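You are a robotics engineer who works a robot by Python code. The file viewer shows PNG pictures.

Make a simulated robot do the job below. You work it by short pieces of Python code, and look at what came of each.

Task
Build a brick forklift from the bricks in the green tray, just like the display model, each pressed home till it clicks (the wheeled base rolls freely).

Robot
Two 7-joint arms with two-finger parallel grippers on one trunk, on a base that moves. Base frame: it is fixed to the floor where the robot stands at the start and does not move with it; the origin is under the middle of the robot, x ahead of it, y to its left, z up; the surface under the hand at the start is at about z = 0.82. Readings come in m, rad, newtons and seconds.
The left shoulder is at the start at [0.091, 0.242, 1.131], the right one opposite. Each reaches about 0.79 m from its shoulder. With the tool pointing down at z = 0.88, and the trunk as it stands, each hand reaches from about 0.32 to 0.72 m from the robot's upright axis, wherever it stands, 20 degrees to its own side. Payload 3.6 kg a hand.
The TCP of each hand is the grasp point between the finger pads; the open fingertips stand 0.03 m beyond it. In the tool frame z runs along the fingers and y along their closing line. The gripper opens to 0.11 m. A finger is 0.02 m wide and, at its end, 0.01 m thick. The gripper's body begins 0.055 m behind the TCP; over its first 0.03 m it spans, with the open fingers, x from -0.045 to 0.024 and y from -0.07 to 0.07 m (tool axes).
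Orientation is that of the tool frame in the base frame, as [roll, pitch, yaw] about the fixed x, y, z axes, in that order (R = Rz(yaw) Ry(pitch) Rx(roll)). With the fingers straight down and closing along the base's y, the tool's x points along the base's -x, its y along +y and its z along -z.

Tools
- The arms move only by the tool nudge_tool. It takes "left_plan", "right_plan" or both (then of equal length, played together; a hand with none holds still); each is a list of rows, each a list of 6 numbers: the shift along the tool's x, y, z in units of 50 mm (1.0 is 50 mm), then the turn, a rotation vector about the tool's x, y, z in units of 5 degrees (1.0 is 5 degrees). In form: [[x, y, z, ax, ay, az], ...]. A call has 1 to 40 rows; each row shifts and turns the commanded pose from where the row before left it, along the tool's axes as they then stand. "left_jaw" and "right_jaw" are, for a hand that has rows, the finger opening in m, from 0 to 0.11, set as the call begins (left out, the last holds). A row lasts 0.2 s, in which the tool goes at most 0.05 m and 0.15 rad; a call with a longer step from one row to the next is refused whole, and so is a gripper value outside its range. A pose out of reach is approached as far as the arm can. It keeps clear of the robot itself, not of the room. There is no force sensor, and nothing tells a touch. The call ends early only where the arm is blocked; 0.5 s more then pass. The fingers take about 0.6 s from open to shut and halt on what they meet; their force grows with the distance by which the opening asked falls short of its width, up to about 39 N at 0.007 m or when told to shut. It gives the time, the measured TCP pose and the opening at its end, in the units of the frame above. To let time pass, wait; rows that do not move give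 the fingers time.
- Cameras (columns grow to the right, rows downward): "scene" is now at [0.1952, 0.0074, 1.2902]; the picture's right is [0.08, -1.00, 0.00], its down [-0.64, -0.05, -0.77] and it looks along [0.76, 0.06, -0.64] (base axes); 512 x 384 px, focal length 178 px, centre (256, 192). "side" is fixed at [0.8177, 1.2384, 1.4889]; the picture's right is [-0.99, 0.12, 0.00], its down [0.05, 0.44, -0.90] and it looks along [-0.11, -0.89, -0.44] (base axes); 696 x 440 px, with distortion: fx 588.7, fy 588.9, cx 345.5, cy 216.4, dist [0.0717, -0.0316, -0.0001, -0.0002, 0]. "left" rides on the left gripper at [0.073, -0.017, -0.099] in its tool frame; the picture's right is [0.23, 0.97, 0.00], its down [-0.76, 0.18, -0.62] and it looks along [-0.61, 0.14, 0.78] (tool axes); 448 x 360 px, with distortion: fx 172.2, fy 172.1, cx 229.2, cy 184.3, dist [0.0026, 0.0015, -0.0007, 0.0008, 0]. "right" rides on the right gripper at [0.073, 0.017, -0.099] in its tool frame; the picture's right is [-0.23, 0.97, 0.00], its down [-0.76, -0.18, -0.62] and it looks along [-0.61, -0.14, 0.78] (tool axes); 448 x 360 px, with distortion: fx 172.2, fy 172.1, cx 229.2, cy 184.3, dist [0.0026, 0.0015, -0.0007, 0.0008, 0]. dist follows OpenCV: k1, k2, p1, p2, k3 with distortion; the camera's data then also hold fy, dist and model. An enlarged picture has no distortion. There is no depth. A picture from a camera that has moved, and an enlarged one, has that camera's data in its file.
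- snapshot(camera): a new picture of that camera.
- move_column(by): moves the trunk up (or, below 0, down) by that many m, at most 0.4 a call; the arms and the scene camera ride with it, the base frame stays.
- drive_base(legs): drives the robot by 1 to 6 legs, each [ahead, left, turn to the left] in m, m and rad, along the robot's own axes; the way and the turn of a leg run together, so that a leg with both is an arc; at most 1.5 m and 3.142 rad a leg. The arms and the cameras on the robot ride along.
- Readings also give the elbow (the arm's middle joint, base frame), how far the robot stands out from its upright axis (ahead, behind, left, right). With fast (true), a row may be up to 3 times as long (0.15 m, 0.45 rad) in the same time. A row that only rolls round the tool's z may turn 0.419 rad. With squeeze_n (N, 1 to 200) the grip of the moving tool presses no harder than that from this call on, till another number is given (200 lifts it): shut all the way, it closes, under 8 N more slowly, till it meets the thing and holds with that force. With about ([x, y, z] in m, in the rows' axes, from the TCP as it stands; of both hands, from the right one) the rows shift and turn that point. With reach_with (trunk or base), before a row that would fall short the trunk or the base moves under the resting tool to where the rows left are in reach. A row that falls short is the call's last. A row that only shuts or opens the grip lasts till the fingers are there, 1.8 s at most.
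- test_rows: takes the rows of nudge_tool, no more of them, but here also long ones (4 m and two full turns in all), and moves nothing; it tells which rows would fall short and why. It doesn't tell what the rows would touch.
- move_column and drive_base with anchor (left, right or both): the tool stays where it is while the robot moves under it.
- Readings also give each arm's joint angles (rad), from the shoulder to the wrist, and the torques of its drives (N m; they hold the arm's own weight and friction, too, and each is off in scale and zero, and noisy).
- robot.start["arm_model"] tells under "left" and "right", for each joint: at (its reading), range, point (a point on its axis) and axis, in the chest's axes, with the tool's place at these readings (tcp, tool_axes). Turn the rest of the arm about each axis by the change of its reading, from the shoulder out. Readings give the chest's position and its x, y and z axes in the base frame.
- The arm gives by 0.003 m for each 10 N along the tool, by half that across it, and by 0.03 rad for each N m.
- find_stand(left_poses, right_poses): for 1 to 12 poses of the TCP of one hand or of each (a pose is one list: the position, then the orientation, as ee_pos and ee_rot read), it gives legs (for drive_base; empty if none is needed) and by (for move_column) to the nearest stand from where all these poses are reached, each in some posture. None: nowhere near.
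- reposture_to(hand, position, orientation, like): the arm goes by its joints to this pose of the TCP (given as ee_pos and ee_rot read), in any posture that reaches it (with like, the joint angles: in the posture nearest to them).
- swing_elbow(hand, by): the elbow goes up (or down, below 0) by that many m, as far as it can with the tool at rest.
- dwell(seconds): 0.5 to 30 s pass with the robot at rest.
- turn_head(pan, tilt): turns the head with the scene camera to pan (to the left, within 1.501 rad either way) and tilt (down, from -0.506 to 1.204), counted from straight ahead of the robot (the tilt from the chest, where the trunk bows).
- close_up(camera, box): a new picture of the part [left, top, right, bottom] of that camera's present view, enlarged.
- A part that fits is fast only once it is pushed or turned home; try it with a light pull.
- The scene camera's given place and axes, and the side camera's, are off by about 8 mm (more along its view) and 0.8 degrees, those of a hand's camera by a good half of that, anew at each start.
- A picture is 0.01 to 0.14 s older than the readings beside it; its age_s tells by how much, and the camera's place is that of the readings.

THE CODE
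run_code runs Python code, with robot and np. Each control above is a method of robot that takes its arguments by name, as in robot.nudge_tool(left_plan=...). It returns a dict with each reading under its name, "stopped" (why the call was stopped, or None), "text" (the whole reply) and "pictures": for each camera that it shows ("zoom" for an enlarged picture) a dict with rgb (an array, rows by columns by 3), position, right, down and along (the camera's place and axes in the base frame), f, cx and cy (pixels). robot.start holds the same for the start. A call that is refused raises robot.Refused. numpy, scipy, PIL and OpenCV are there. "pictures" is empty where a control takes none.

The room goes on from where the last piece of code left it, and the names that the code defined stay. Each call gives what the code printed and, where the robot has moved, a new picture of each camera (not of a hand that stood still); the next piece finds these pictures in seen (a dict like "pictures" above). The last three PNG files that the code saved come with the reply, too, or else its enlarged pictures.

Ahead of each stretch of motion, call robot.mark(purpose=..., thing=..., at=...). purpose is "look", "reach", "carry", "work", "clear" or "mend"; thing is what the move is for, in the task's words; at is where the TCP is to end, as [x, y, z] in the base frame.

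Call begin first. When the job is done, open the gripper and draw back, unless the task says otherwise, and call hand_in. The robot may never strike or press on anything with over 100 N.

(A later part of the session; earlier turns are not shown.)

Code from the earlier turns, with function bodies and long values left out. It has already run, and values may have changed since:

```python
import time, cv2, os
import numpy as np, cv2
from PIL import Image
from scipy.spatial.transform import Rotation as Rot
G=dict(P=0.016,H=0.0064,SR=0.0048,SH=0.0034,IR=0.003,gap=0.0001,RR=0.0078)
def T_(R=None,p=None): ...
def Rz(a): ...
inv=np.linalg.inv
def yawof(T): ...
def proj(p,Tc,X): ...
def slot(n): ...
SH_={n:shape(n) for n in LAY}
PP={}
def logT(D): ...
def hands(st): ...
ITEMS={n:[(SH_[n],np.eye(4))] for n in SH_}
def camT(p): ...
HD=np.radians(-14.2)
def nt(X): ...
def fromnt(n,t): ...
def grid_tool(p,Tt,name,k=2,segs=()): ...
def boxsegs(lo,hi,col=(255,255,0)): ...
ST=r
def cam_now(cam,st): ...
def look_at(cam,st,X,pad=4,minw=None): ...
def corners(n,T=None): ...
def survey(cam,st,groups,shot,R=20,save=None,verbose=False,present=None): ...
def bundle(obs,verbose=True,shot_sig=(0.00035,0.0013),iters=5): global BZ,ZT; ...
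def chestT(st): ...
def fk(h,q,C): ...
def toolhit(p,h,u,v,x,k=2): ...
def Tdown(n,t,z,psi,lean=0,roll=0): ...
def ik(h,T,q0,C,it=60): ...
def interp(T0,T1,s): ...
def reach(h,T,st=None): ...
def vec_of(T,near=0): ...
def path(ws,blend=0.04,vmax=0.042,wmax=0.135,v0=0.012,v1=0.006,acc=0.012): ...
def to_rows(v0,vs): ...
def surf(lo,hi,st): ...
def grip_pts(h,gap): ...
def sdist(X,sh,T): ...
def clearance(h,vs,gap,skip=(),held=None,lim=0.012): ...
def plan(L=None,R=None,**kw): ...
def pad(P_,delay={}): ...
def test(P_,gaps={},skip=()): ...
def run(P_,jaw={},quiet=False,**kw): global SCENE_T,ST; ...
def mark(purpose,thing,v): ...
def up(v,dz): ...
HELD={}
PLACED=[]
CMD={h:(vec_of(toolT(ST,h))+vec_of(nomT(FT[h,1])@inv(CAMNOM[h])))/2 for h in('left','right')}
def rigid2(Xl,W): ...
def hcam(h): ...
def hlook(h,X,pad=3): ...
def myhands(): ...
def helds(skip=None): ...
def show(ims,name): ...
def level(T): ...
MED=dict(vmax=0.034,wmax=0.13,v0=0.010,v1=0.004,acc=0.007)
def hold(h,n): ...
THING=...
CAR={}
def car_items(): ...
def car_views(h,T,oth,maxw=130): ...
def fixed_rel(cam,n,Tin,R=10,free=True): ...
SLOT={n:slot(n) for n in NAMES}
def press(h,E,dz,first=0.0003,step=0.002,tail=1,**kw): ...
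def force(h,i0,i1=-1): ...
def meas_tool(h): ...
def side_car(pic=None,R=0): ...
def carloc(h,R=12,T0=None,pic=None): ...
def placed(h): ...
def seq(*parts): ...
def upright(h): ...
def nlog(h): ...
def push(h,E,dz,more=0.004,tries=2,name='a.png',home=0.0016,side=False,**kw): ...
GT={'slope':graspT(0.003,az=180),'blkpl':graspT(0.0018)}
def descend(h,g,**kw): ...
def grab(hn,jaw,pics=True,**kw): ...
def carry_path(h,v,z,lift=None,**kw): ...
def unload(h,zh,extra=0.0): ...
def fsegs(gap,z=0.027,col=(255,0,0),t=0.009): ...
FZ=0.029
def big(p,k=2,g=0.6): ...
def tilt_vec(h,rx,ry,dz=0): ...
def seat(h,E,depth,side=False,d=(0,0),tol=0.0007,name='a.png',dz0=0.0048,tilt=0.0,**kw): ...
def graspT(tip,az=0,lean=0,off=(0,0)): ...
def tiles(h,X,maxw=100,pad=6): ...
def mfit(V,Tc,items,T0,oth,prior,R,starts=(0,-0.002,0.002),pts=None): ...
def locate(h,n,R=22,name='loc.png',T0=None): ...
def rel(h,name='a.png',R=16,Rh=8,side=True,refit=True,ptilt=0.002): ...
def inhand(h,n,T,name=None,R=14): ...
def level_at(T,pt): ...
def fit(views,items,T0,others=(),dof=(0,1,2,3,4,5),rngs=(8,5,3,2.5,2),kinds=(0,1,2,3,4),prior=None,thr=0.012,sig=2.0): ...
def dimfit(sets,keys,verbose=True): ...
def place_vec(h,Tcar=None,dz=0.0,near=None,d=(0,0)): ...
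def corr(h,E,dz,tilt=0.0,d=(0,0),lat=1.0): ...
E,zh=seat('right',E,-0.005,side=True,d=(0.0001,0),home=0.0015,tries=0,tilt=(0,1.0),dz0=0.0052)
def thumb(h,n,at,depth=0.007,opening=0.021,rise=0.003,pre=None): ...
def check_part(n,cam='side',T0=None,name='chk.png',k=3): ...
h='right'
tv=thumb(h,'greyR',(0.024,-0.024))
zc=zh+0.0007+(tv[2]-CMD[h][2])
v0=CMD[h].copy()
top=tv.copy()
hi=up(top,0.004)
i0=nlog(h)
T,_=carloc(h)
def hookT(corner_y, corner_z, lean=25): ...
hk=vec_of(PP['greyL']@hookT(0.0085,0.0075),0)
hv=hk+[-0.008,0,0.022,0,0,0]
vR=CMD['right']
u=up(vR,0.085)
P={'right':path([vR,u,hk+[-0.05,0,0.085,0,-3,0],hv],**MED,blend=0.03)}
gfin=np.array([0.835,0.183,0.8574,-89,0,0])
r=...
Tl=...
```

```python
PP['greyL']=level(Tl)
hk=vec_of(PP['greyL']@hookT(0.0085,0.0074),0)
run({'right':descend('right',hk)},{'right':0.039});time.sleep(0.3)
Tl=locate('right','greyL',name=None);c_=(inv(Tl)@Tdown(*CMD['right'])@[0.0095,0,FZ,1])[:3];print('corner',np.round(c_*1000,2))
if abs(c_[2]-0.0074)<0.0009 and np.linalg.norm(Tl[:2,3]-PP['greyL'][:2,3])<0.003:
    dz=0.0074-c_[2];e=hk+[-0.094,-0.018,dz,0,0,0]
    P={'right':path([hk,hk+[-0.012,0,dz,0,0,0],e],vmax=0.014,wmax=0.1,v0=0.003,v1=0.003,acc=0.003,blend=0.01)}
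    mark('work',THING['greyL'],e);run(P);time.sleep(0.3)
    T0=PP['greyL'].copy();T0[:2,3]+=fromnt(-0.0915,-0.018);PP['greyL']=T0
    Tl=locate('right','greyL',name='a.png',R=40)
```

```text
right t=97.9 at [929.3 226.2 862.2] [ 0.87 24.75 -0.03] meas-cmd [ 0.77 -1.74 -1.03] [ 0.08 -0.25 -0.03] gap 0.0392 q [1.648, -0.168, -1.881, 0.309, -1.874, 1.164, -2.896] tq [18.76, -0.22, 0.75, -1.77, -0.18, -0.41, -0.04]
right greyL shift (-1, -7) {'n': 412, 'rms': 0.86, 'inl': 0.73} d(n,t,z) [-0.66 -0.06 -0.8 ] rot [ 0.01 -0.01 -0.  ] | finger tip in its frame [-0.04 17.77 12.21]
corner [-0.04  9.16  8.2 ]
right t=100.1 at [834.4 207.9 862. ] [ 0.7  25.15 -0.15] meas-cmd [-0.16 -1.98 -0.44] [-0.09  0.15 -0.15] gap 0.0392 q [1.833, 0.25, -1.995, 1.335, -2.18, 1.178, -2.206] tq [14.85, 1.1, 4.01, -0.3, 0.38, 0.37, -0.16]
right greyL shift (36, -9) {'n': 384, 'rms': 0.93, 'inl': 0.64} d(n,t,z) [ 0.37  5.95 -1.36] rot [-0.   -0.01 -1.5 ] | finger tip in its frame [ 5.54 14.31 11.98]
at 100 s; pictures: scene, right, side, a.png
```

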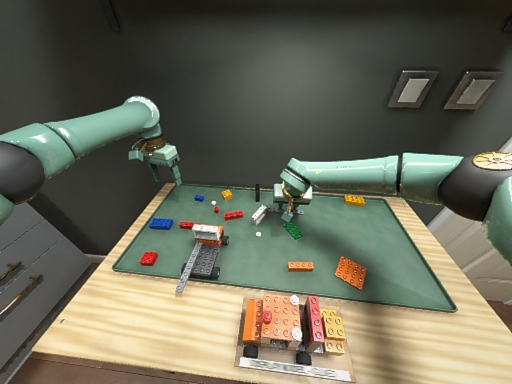

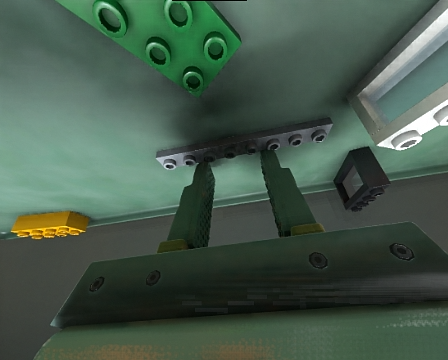

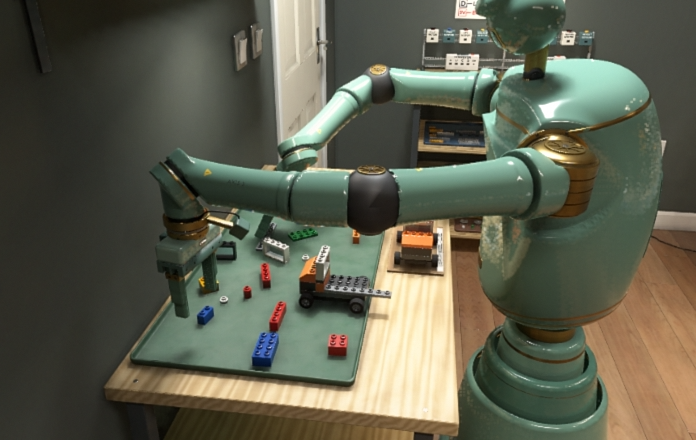

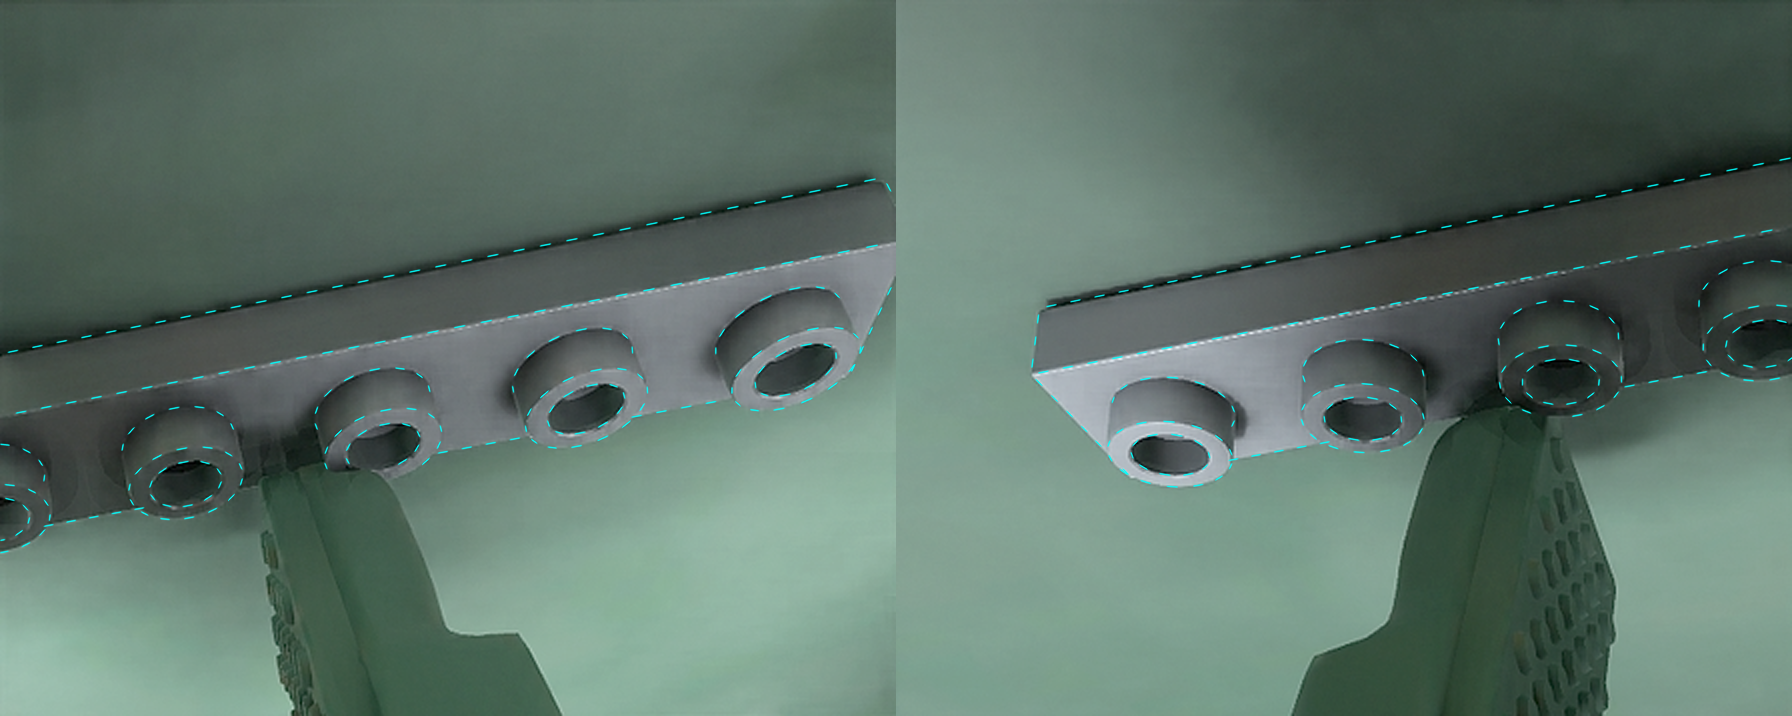

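```python
import inspect
import glob,os
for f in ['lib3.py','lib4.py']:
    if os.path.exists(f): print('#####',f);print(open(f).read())
print(CMD,ST.keys())
print({k:(np.round(nt(v[:3,3]),4),round(np.degrees(yawof(v)),1)) for k,v in PP.items()})
print({k:(np.round(v[:3,3]*1000,1),round(np.degrees(yawof(v)),1)) for k,v in SLOT.items()})
print({k:(SH_[k].kind,SH_[k].dims) for k in SLOT},G,THING)
```

```text
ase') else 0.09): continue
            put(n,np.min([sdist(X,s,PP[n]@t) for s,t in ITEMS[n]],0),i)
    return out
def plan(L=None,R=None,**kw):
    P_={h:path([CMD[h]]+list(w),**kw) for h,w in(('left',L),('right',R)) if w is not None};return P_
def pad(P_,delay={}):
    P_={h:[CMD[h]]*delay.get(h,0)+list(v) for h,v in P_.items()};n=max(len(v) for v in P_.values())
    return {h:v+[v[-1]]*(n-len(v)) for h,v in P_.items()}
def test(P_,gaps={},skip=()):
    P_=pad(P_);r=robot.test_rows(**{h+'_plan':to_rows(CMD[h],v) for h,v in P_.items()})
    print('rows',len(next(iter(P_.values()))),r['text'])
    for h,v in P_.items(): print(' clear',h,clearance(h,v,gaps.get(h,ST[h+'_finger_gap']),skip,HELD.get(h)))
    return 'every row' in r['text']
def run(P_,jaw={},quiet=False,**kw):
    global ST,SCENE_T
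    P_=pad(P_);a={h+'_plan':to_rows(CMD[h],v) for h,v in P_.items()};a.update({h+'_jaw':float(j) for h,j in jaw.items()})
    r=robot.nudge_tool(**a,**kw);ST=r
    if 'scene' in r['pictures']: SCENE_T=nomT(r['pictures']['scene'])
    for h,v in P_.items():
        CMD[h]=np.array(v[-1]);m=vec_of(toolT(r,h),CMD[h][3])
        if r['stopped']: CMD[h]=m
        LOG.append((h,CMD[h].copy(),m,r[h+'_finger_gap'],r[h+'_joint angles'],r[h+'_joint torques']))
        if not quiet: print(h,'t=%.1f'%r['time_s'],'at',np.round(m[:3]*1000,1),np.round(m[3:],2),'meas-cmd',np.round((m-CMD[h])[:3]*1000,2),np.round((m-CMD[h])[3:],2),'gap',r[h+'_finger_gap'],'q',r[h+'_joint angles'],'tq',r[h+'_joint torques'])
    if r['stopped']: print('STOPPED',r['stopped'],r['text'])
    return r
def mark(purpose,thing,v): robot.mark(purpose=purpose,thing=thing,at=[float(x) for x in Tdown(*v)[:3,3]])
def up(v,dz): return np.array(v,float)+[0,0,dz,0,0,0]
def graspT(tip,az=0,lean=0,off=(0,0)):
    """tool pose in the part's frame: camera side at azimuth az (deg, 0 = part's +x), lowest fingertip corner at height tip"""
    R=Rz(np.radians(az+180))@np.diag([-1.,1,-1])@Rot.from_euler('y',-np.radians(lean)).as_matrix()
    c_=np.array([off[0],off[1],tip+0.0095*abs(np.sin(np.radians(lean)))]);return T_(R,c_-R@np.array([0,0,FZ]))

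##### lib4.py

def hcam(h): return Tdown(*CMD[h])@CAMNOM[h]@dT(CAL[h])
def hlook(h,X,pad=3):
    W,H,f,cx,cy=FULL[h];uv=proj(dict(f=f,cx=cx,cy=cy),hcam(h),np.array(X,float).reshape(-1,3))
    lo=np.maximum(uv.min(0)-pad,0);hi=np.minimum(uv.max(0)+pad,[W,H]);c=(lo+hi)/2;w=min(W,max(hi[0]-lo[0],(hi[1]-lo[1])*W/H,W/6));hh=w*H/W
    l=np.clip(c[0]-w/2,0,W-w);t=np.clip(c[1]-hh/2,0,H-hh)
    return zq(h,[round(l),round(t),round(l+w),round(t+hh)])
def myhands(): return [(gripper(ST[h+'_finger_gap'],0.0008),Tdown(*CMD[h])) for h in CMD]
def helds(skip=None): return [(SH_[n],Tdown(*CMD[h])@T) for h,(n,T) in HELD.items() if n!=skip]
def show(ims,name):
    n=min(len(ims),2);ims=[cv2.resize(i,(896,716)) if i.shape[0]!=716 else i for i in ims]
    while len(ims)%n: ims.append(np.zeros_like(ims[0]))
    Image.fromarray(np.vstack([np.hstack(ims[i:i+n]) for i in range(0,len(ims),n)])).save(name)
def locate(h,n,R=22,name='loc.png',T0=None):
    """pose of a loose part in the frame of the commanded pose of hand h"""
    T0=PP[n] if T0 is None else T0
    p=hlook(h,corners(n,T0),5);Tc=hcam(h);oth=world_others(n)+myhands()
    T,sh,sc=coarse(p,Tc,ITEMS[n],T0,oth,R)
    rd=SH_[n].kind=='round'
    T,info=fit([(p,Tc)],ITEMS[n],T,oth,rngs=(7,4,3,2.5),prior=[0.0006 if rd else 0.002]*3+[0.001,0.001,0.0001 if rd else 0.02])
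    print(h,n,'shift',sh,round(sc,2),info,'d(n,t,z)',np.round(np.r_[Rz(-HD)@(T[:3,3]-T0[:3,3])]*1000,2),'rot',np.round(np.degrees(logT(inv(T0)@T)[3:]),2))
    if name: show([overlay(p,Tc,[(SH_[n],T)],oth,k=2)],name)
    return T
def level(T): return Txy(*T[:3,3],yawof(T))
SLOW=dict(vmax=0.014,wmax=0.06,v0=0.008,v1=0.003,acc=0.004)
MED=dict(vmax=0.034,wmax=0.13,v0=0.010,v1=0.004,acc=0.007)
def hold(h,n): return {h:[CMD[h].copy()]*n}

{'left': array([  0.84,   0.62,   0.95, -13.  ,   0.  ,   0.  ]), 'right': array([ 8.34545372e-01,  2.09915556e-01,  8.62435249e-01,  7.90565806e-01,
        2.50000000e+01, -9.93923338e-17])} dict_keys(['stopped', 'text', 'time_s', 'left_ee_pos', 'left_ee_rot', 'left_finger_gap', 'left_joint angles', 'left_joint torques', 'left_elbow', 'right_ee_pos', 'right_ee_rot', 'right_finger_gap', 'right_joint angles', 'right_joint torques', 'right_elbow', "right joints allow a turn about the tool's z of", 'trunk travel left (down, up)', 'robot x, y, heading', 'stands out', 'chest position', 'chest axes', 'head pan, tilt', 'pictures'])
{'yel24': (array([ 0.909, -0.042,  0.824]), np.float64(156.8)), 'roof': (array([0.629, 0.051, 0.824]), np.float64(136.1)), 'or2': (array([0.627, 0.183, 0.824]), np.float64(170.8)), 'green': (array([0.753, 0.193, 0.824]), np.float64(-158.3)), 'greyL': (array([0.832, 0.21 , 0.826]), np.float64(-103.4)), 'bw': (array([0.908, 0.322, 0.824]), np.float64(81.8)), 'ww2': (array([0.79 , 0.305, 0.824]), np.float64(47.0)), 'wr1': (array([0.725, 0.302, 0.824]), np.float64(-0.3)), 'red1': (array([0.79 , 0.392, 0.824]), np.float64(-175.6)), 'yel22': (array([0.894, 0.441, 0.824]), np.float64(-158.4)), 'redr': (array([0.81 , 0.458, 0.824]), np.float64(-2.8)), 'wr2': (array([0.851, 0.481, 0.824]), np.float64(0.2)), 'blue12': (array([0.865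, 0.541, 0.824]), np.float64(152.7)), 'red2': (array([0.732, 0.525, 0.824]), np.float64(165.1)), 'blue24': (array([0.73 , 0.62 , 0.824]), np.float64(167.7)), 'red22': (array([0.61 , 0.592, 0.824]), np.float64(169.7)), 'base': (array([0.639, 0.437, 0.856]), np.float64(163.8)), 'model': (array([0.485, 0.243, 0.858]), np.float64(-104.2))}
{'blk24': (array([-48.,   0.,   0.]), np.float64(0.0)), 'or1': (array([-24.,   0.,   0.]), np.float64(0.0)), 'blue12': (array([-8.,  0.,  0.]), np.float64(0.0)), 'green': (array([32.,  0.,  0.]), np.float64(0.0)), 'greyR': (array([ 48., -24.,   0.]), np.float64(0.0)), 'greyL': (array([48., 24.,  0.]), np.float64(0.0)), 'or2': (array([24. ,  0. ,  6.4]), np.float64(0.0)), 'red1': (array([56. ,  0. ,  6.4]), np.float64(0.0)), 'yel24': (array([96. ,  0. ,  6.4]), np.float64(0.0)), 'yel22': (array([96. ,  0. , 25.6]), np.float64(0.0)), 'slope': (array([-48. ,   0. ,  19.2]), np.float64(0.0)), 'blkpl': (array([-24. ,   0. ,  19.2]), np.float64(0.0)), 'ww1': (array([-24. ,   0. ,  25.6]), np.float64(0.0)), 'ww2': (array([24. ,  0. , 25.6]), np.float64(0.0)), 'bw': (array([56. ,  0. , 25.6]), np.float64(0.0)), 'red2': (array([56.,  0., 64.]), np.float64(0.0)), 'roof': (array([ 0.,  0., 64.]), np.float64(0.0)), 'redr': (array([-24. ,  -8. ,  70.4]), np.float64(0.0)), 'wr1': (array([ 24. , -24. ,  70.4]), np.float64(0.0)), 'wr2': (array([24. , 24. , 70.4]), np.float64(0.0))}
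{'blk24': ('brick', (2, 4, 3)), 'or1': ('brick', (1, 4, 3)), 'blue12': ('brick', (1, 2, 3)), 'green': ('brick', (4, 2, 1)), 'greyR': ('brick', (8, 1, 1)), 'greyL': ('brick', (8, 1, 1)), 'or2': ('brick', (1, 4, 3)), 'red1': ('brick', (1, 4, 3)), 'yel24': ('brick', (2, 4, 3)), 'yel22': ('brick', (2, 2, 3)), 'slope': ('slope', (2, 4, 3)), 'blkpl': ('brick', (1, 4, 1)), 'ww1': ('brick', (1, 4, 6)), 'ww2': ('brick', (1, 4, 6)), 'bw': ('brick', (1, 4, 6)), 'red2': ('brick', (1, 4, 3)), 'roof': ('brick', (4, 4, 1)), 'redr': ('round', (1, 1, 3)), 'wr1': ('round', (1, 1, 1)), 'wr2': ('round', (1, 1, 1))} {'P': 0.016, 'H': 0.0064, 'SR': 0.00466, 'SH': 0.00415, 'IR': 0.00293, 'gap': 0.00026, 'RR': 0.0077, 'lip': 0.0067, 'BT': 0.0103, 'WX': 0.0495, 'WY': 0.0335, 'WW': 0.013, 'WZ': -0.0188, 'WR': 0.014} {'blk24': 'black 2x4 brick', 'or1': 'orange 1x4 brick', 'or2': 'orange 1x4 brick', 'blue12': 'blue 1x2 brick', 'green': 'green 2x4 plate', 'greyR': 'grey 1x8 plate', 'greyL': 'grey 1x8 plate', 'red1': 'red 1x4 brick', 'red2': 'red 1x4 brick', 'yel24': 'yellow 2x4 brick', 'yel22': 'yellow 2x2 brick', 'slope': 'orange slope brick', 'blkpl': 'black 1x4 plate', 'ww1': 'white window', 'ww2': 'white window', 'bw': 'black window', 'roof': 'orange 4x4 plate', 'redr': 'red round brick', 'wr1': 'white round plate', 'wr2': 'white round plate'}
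at 100 s; pictures: none, as the robot has not moved
```

```python
p=robot.snapshot(camera='side')['pictures']['side'];Image.fromarray(big(p,2)).save('s1.png')
p=robot.snapshot(camera='scene')['pictures']['scene'];Image.fromarray(big(p,3)).save('s2.png')
p=robot.snapshot(camera='right')['pictures']['right'];Image.fromarray(big(p,3)).save('s3.png')
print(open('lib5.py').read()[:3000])
```

```text
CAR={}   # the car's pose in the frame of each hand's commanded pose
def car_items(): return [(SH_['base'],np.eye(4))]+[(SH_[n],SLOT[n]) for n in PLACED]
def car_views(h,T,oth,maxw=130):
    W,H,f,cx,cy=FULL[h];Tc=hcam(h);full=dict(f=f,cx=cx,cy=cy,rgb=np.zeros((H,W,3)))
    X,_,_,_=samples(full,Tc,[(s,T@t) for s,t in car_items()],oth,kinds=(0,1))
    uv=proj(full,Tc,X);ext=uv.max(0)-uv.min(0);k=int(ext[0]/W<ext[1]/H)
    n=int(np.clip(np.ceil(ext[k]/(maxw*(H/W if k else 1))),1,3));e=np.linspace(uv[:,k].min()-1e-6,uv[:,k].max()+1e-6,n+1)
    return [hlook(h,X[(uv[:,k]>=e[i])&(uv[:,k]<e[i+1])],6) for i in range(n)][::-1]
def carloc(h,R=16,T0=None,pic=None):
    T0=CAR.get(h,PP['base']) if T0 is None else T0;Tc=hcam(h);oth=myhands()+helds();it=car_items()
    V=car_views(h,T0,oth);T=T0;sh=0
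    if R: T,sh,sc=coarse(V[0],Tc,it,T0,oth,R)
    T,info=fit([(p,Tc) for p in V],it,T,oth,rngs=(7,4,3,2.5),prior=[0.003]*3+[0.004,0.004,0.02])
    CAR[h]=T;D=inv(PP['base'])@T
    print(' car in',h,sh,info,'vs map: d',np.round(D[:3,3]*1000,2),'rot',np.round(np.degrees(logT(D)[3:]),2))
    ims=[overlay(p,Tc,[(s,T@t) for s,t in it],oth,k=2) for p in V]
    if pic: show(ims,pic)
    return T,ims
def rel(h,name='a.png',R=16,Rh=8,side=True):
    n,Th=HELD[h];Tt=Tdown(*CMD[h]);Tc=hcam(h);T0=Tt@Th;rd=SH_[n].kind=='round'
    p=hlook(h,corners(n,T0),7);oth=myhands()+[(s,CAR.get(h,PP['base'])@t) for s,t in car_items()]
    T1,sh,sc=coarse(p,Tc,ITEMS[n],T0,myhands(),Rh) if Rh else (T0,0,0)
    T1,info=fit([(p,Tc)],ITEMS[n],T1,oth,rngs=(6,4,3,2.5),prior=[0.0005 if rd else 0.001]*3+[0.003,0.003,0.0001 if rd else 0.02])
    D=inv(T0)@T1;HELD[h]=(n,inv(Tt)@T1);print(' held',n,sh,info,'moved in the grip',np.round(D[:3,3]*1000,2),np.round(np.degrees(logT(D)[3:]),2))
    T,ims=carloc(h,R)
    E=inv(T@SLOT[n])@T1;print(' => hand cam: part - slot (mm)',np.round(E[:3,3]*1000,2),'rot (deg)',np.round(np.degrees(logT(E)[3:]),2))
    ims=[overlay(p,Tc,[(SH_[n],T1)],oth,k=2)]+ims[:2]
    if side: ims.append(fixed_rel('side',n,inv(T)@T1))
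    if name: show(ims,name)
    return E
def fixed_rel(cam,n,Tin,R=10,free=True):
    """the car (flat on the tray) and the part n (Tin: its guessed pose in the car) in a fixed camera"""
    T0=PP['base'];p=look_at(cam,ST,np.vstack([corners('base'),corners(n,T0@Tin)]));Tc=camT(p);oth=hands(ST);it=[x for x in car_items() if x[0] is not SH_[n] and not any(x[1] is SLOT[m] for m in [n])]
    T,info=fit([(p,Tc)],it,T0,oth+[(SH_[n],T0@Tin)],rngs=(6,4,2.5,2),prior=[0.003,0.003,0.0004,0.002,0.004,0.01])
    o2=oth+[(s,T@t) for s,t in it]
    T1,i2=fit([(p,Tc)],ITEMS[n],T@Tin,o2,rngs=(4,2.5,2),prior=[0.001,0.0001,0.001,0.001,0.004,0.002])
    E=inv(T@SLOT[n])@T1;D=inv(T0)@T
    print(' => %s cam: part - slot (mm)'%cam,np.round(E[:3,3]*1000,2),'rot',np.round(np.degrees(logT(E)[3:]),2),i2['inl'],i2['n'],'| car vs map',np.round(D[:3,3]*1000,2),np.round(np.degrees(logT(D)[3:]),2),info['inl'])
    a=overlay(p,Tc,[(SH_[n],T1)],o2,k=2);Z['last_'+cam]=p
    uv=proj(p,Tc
at 100 s; pictures: s1.png, s2.png, s3.png
```

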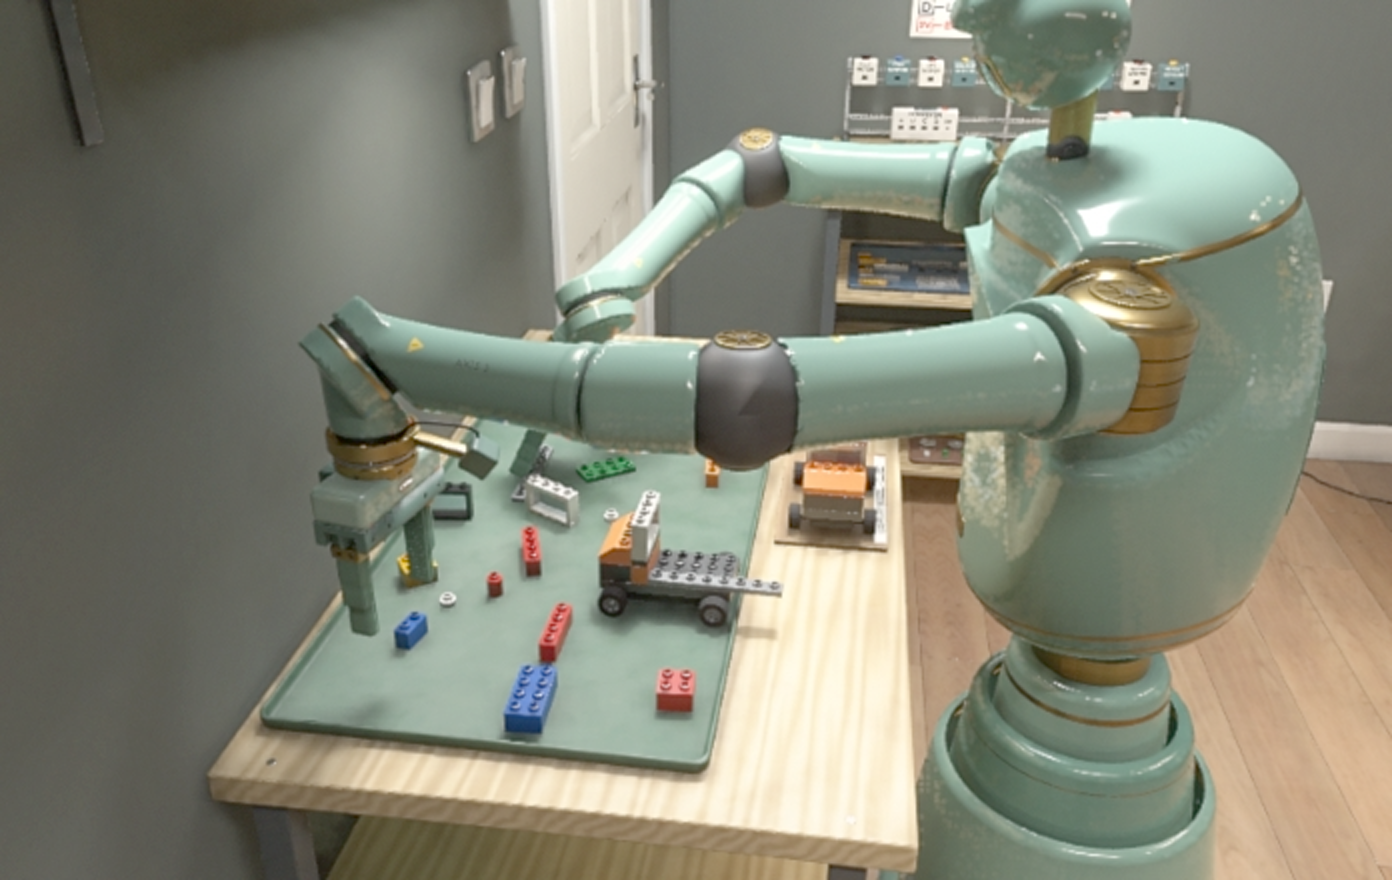

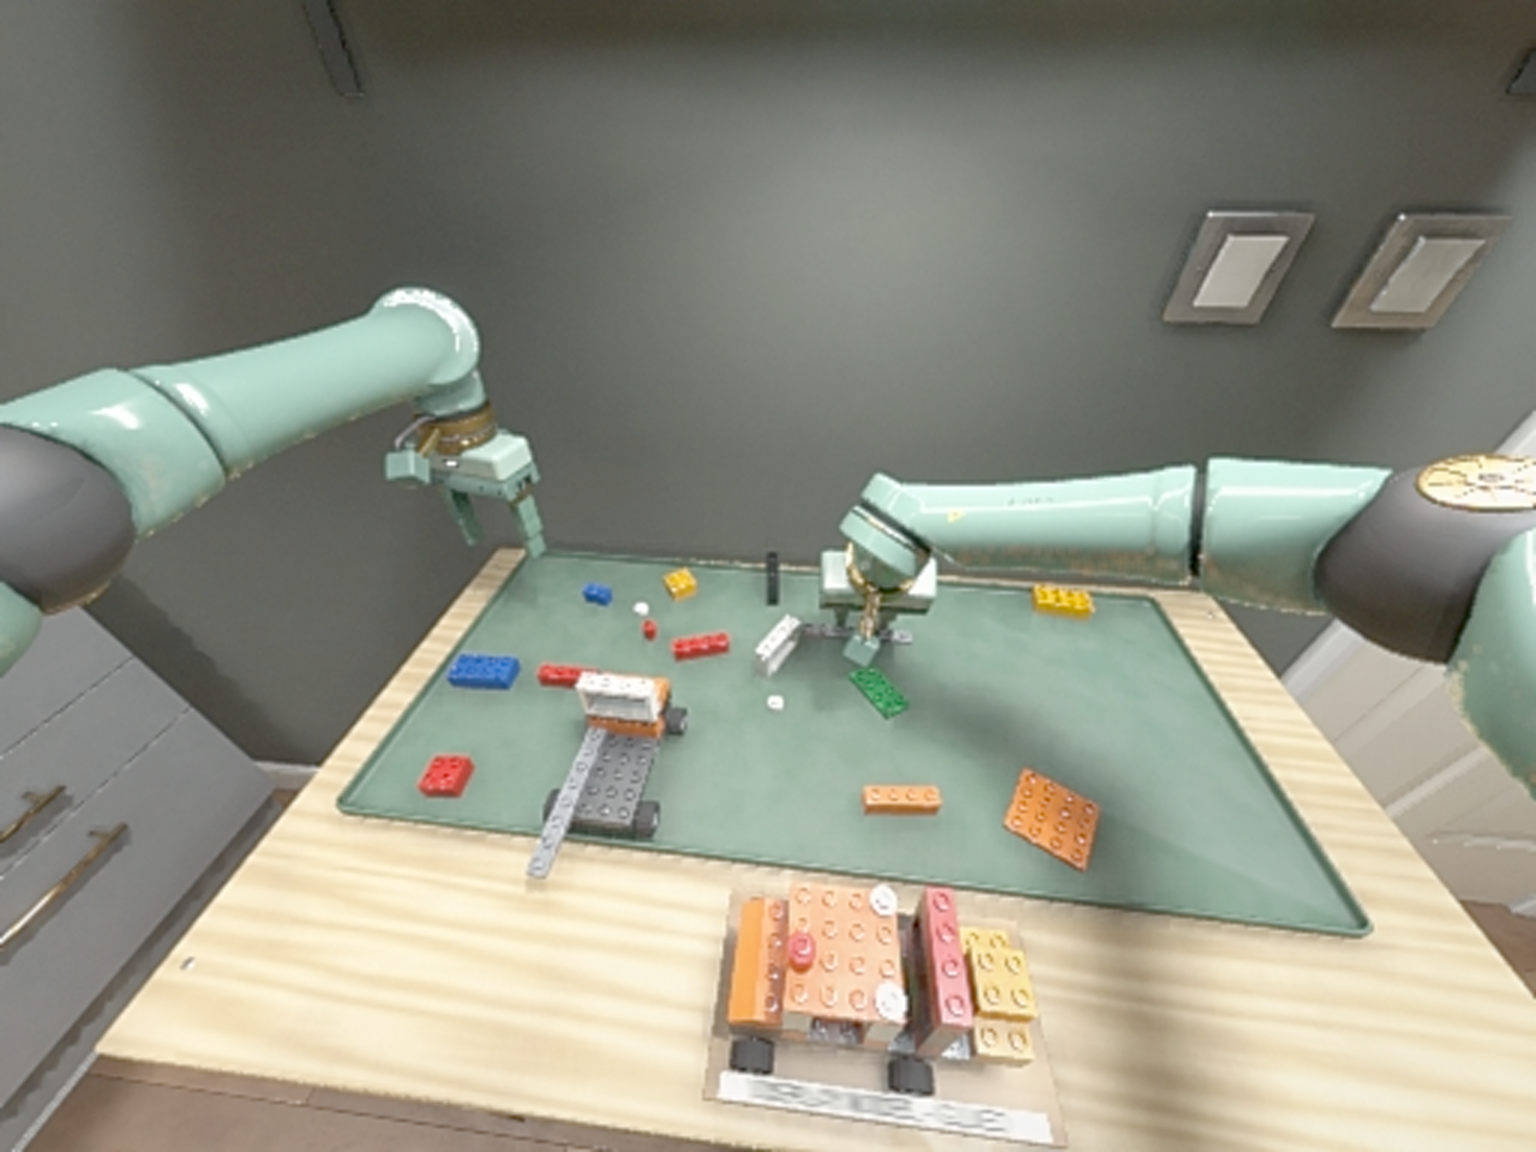

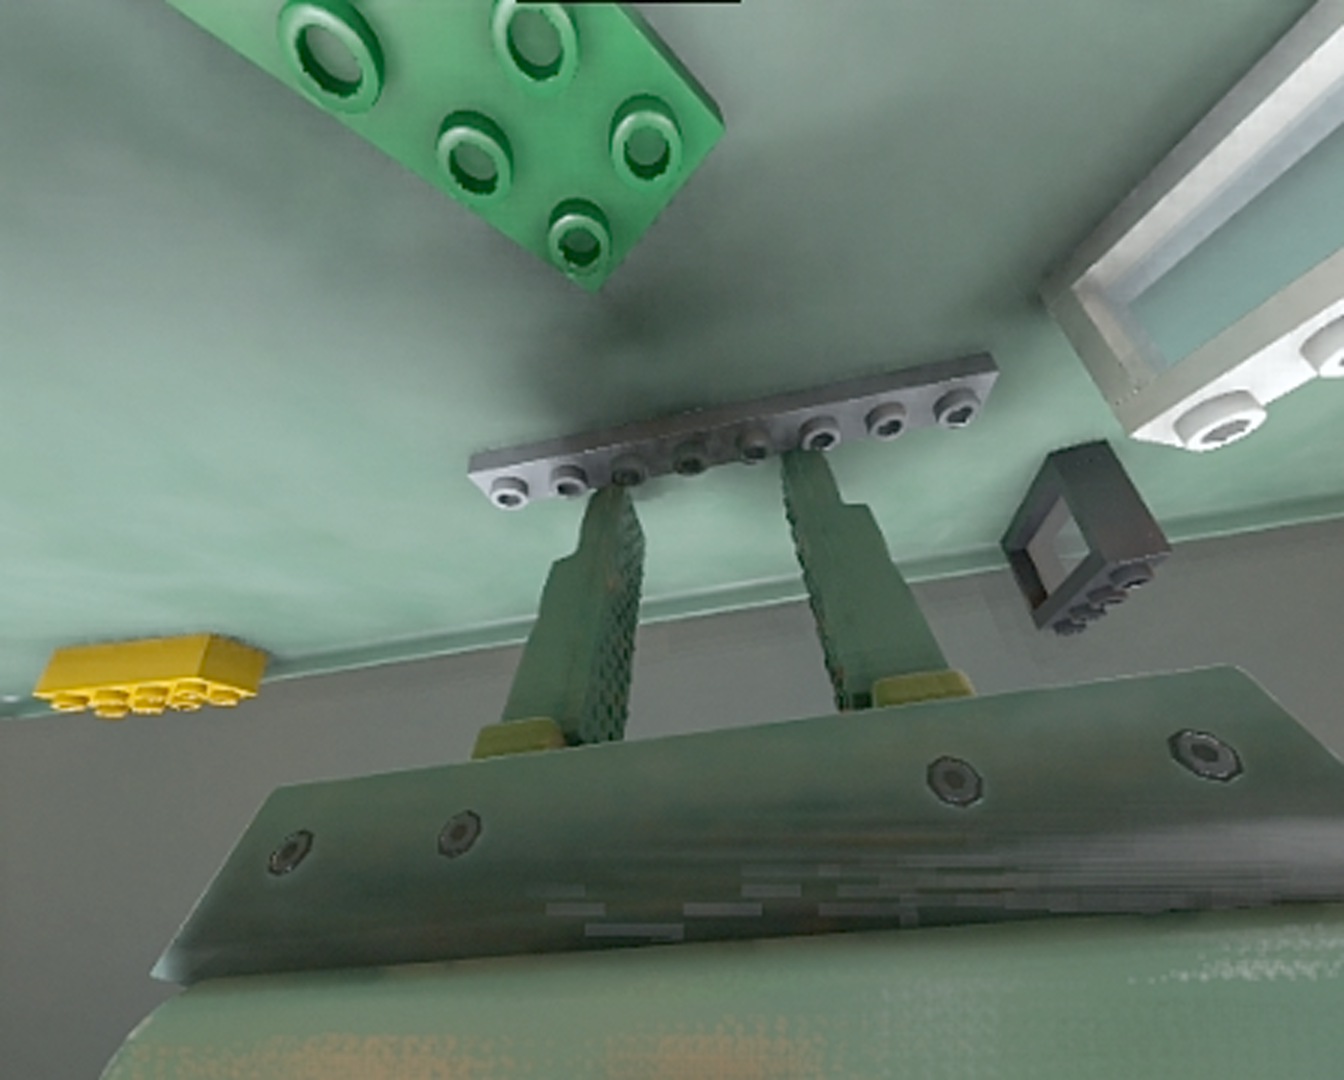

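```python
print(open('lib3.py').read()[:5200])
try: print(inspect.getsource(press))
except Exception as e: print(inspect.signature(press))
print(np.round(nt(Tl[:3,3]),4),np.degrees(yawof(Tl)),GT['greyR'])
```

```text
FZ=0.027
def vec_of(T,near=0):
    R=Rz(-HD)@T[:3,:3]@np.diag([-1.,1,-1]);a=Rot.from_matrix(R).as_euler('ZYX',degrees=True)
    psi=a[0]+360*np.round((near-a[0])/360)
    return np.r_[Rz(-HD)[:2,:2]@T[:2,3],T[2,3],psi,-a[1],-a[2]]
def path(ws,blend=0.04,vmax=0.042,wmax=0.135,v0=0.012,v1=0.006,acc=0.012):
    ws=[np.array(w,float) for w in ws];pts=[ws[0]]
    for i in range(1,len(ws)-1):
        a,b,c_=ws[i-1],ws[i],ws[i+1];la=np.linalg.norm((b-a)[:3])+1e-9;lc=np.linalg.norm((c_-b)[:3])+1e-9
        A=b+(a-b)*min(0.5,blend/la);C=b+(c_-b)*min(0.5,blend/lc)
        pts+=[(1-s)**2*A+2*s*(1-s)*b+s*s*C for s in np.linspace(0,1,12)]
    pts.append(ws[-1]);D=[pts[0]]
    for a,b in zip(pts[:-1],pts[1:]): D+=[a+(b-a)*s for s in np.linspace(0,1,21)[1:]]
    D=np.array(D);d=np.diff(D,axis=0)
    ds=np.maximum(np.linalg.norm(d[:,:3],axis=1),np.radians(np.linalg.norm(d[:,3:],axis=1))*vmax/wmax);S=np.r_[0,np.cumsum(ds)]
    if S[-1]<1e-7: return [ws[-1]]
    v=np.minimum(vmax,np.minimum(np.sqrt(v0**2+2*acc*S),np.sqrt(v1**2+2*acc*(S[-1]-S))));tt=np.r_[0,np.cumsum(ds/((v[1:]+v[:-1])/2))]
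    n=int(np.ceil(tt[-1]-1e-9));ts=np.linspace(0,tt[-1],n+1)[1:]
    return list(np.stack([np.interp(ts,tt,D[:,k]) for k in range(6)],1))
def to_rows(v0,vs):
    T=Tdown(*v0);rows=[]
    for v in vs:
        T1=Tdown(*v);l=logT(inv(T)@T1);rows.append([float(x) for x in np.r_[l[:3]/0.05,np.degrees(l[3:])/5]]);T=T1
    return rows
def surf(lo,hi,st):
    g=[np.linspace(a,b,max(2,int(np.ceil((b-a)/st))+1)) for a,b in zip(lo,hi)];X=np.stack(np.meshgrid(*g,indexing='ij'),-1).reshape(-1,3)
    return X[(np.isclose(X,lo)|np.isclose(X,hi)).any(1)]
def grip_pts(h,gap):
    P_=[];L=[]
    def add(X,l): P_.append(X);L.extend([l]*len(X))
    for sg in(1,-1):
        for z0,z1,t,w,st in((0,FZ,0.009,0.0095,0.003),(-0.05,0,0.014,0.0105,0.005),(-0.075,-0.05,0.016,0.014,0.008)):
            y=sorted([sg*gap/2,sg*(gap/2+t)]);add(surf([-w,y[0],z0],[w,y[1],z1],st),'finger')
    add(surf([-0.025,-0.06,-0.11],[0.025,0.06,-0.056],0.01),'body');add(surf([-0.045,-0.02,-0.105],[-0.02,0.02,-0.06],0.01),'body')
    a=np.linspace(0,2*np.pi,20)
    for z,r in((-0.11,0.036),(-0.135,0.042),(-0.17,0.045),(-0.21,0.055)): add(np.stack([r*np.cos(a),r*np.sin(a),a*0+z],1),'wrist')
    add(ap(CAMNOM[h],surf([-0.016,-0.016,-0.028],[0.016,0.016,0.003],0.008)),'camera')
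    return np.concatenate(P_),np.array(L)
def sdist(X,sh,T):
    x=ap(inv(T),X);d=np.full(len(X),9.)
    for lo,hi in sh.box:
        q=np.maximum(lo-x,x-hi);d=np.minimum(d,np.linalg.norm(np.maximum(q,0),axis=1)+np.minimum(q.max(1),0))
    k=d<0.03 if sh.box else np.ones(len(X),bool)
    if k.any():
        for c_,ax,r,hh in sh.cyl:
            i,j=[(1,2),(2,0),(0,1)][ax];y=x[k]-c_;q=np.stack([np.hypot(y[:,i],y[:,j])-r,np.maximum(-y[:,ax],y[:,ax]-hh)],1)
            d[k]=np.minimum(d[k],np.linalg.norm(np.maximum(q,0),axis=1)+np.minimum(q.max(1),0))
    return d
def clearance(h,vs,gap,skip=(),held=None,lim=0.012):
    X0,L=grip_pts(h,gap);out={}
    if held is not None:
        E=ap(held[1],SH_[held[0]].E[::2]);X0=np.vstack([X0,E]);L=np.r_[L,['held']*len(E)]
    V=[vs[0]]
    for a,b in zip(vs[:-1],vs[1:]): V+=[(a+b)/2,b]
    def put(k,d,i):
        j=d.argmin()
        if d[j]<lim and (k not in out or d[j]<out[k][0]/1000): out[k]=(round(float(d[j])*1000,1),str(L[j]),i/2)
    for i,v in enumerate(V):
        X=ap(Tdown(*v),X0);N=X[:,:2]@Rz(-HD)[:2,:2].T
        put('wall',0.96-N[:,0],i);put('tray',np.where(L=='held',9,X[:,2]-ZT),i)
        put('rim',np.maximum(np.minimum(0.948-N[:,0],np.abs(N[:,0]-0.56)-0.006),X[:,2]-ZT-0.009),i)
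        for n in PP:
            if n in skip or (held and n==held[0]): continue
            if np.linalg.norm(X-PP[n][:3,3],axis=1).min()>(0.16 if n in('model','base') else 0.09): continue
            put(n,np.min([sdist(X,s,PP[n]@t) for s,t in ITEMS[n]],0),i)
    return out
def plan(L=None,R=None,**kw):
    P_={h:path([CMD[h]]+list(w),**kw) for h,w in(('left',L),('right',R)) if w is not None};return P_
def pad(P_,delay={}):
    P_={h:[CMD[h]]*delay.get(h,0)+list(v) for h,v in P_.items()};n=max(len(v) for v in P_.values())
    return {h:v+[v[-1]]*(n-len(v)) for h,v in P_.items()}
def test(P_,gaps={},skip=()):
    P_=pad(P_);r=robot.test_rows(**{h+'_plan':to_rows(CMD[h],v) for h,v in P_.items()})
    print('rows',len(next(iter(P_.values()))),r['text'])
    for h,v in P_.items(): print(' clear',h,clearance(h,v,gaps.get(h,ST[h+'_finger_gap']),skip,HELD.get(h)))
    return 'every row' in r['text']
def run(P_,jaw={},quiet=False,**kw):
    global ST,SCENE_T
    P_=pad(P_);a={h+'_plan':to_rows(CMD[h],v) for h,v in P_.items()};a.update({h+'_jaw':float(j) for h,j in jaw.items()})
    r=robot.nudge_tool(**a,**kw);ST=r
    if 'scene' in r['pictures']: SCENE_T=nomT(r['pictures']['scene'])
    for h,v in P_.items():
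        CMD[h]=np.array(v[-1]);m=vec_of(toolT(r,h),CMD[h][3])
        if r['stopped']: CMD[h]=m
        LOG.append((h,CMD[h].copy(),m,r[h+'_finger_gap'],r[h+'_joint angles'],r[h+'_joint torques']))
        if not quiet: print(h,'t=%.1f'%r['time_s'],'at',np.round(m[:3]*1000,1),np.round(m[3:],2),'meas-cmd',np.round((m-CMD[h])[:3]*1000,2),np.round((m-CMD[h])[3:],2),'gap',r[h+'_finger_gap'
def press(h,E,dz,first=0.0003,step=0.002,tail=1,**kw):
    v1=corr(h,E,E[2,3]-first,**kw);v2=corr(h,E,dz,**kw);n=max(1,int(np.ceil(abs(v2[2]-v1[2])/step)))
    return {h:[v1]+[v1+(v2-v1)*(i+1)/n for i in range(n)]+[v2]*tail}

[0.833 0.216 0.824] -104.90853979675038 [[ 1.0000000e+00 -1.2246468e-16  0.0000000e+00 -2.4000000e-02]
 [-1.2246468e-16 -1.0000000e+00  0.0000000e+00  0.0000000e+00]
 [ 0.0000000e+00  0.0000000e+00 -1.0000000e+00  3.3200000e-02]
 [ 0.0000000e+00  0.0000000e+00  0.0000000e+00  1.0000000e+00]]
at 100 s; pictures: none, as the robot has not moved
```

```python
PP['greyL']=level(Tl)
SLOT['greyL']=T_(Rz(np.pi),[0.048,0.024,0])
GT['greyL']=graspT(0.0042,180,0,(0.024,0))
g=vec_of(PP['greyL']@GT['greyL'],-90);print(g)
v0=CMD['right']
a=v0+[0.002,0,0.028,0,-3,0]
b=up(g,0.034);m=(a+b)/2;m[2]=b[2]+0.004
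P=plan(R=[a,m,b],**MED,blend=0.012)
test(P,{'right':0.028})
print(clearance('right',[g],0.028))
print(reach('right',Tdown(*g)))
pv=vec_of(PP['base']@SLOT['greyL']@GT['greyL'],0);print(pv,reach('right',Tdown(*pv)),clearance('right',[pv],0.016))
```

```text
[  0.83226466   0.19180098   0.8573745  -90.7085398   -0.
  -0.        ]
rows 17 every row is in reach
 clear right {'greyL': (10.1, 'finger', 0.0)}
{'tray': (4.2, 'finger', 0.0), 'greyL': (6.3, 'finger', 0.0)}
err 0.000 q=[ 1.71  0.12 -1.8   0.82 -1.94  1.62 -1.33] elbow z 1.10
[ 0.61391012  0.41388528  0.88943688 -2.00423977 -0.         -0.        ] err 0.000 q=[ 1.85 -0.22 -1.82  1.34 -1.9   1.58 -2.01] elbow z 1.15 {'base': (0.0, 'finger', 0.0)}
at 100 s; pictures: scene, side
```

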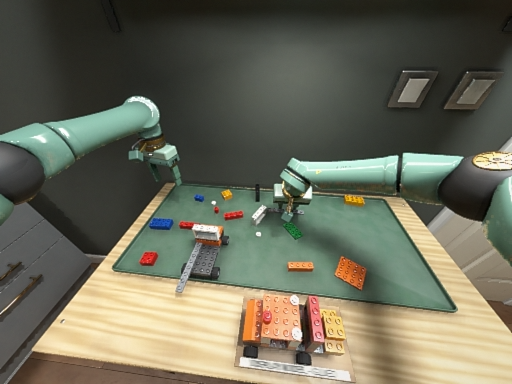

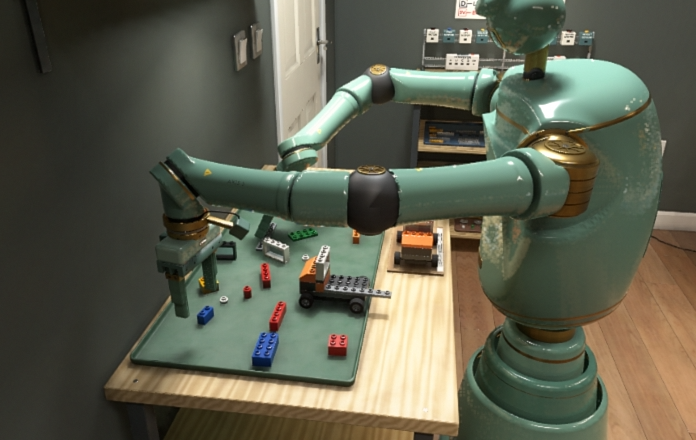

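```python
mark('reach',THING['greyL'],g)
run(P);time.sleep(0.3)
Tl=locate('right','greyL')
```

```text
right t=103.8 at [832.  190.2 890.4] [-9.063e+01 -6.000e-02  2.100e-01] meas-cmd [-0.3  -1.6  -0.97] [ 0.08 -0.06  0.21] gap 0.0391 q [1.794, 0.131, -1.85, 0.855, -1.864, 1.653, -1.335] tq [18.77, 0.78, 4.35, -1.07, 0.11, -0.09, -0.13]
right greyL shift (-5, 0) {'n': 460, 'rms': 0.64, 'inl': 0.76} d(n,t,z) [-0.94  0.62  0.72] rot [-0.01 -0.01  0.1 ] | finger tip in its frame [24.62  0.9  37.48]
at 104 s; pictures: scene, right, side, loc.png
```

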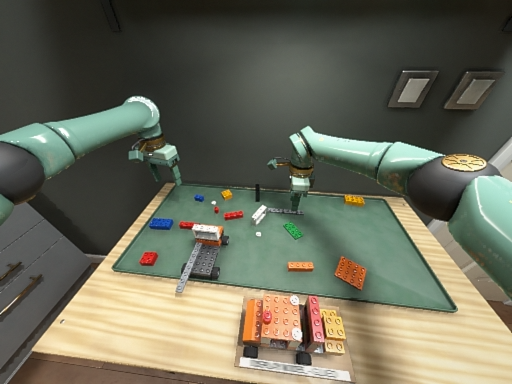

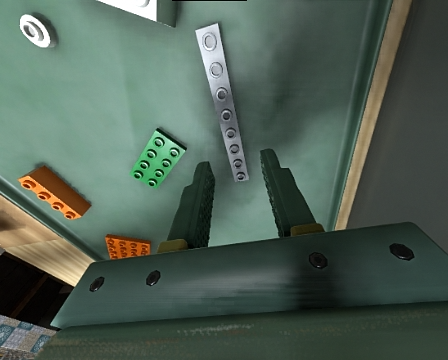

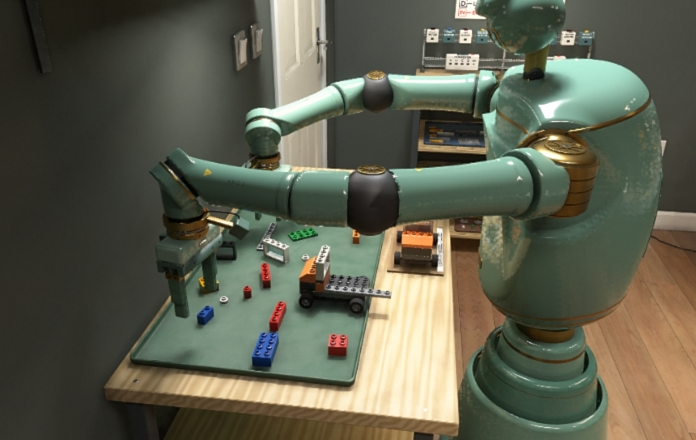

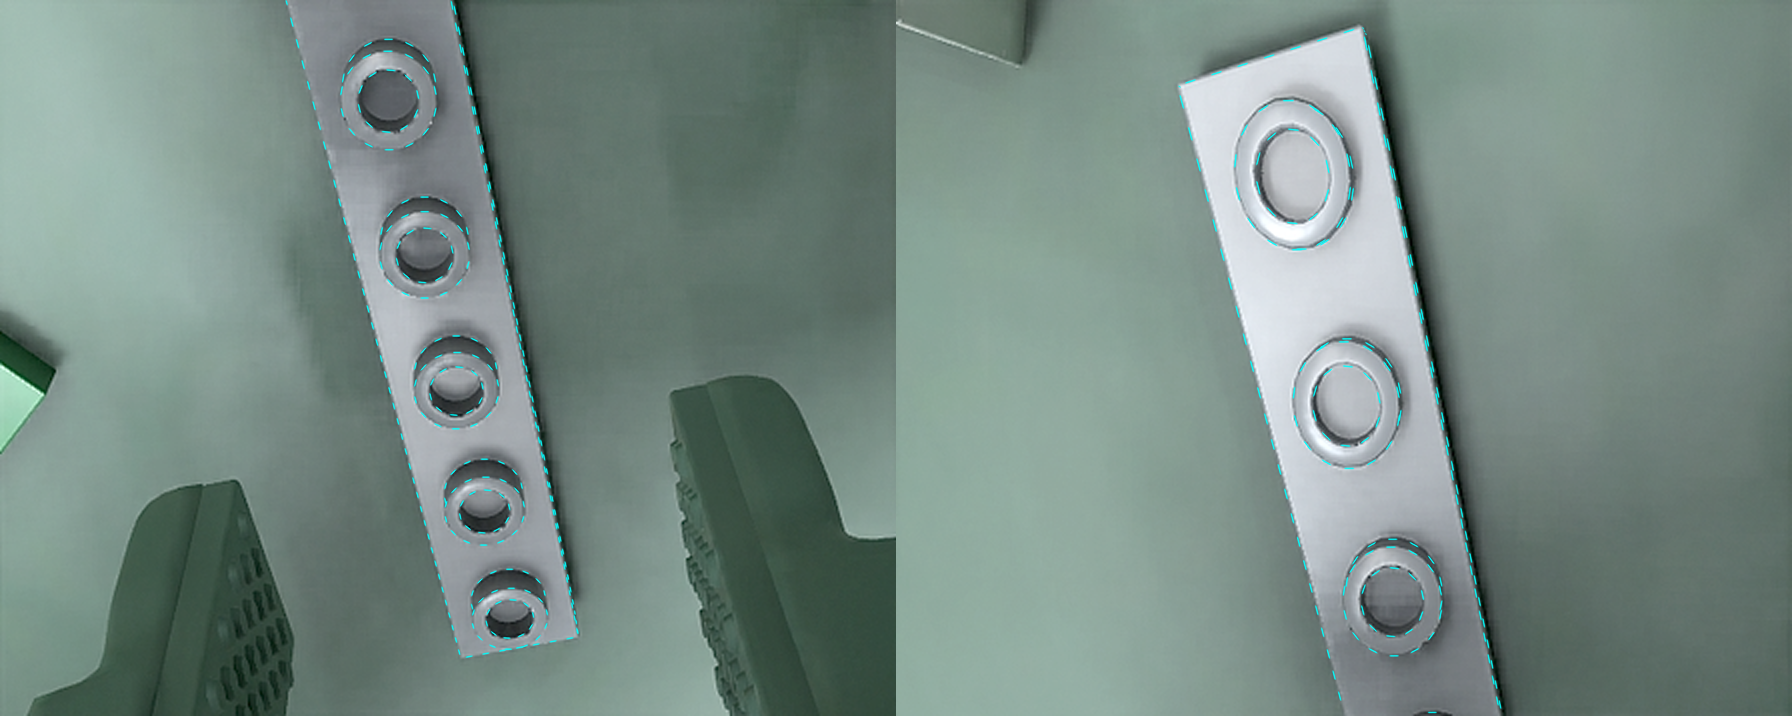

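```python
GT['greyL']=graspT(0.0046,180,0,(0.024,0))
g=vec_of(level(Tl)@GT['greyL'],-90)
run({'right':descend('right',g)},{'right':0.028});time.sleep(0.3)
Tl=locate('right','greyL',T0=Tl,R=12)
```

```text
right t=104.9 at [832.2 191.  856.9] [-9.063e+01 -6.000e-02  2.100e-01] meas-cmd [ 0.81 -1.45 -1.59] [-0.02 -0.06  0.21] gap 0.0281 q [1.733, 0.115, -1.854, 0.826, -1.873, 1.597, -1.319] tq [19.07, 0.95, 3.98, -1.36, -0.01, -0.11, -0.08]
right greyL shift (5, 5) {'n': 486, 'rms': 0.83, 'inl': 0.67} d(n,t,z) [ 0.68 -1.01  0.26] rot [ 0.01 -0.01  0.1 ] | finger tip in its frame [23.   -0.73  4.34]
at 105 s; pictures: scene, right, side, loc.png
```

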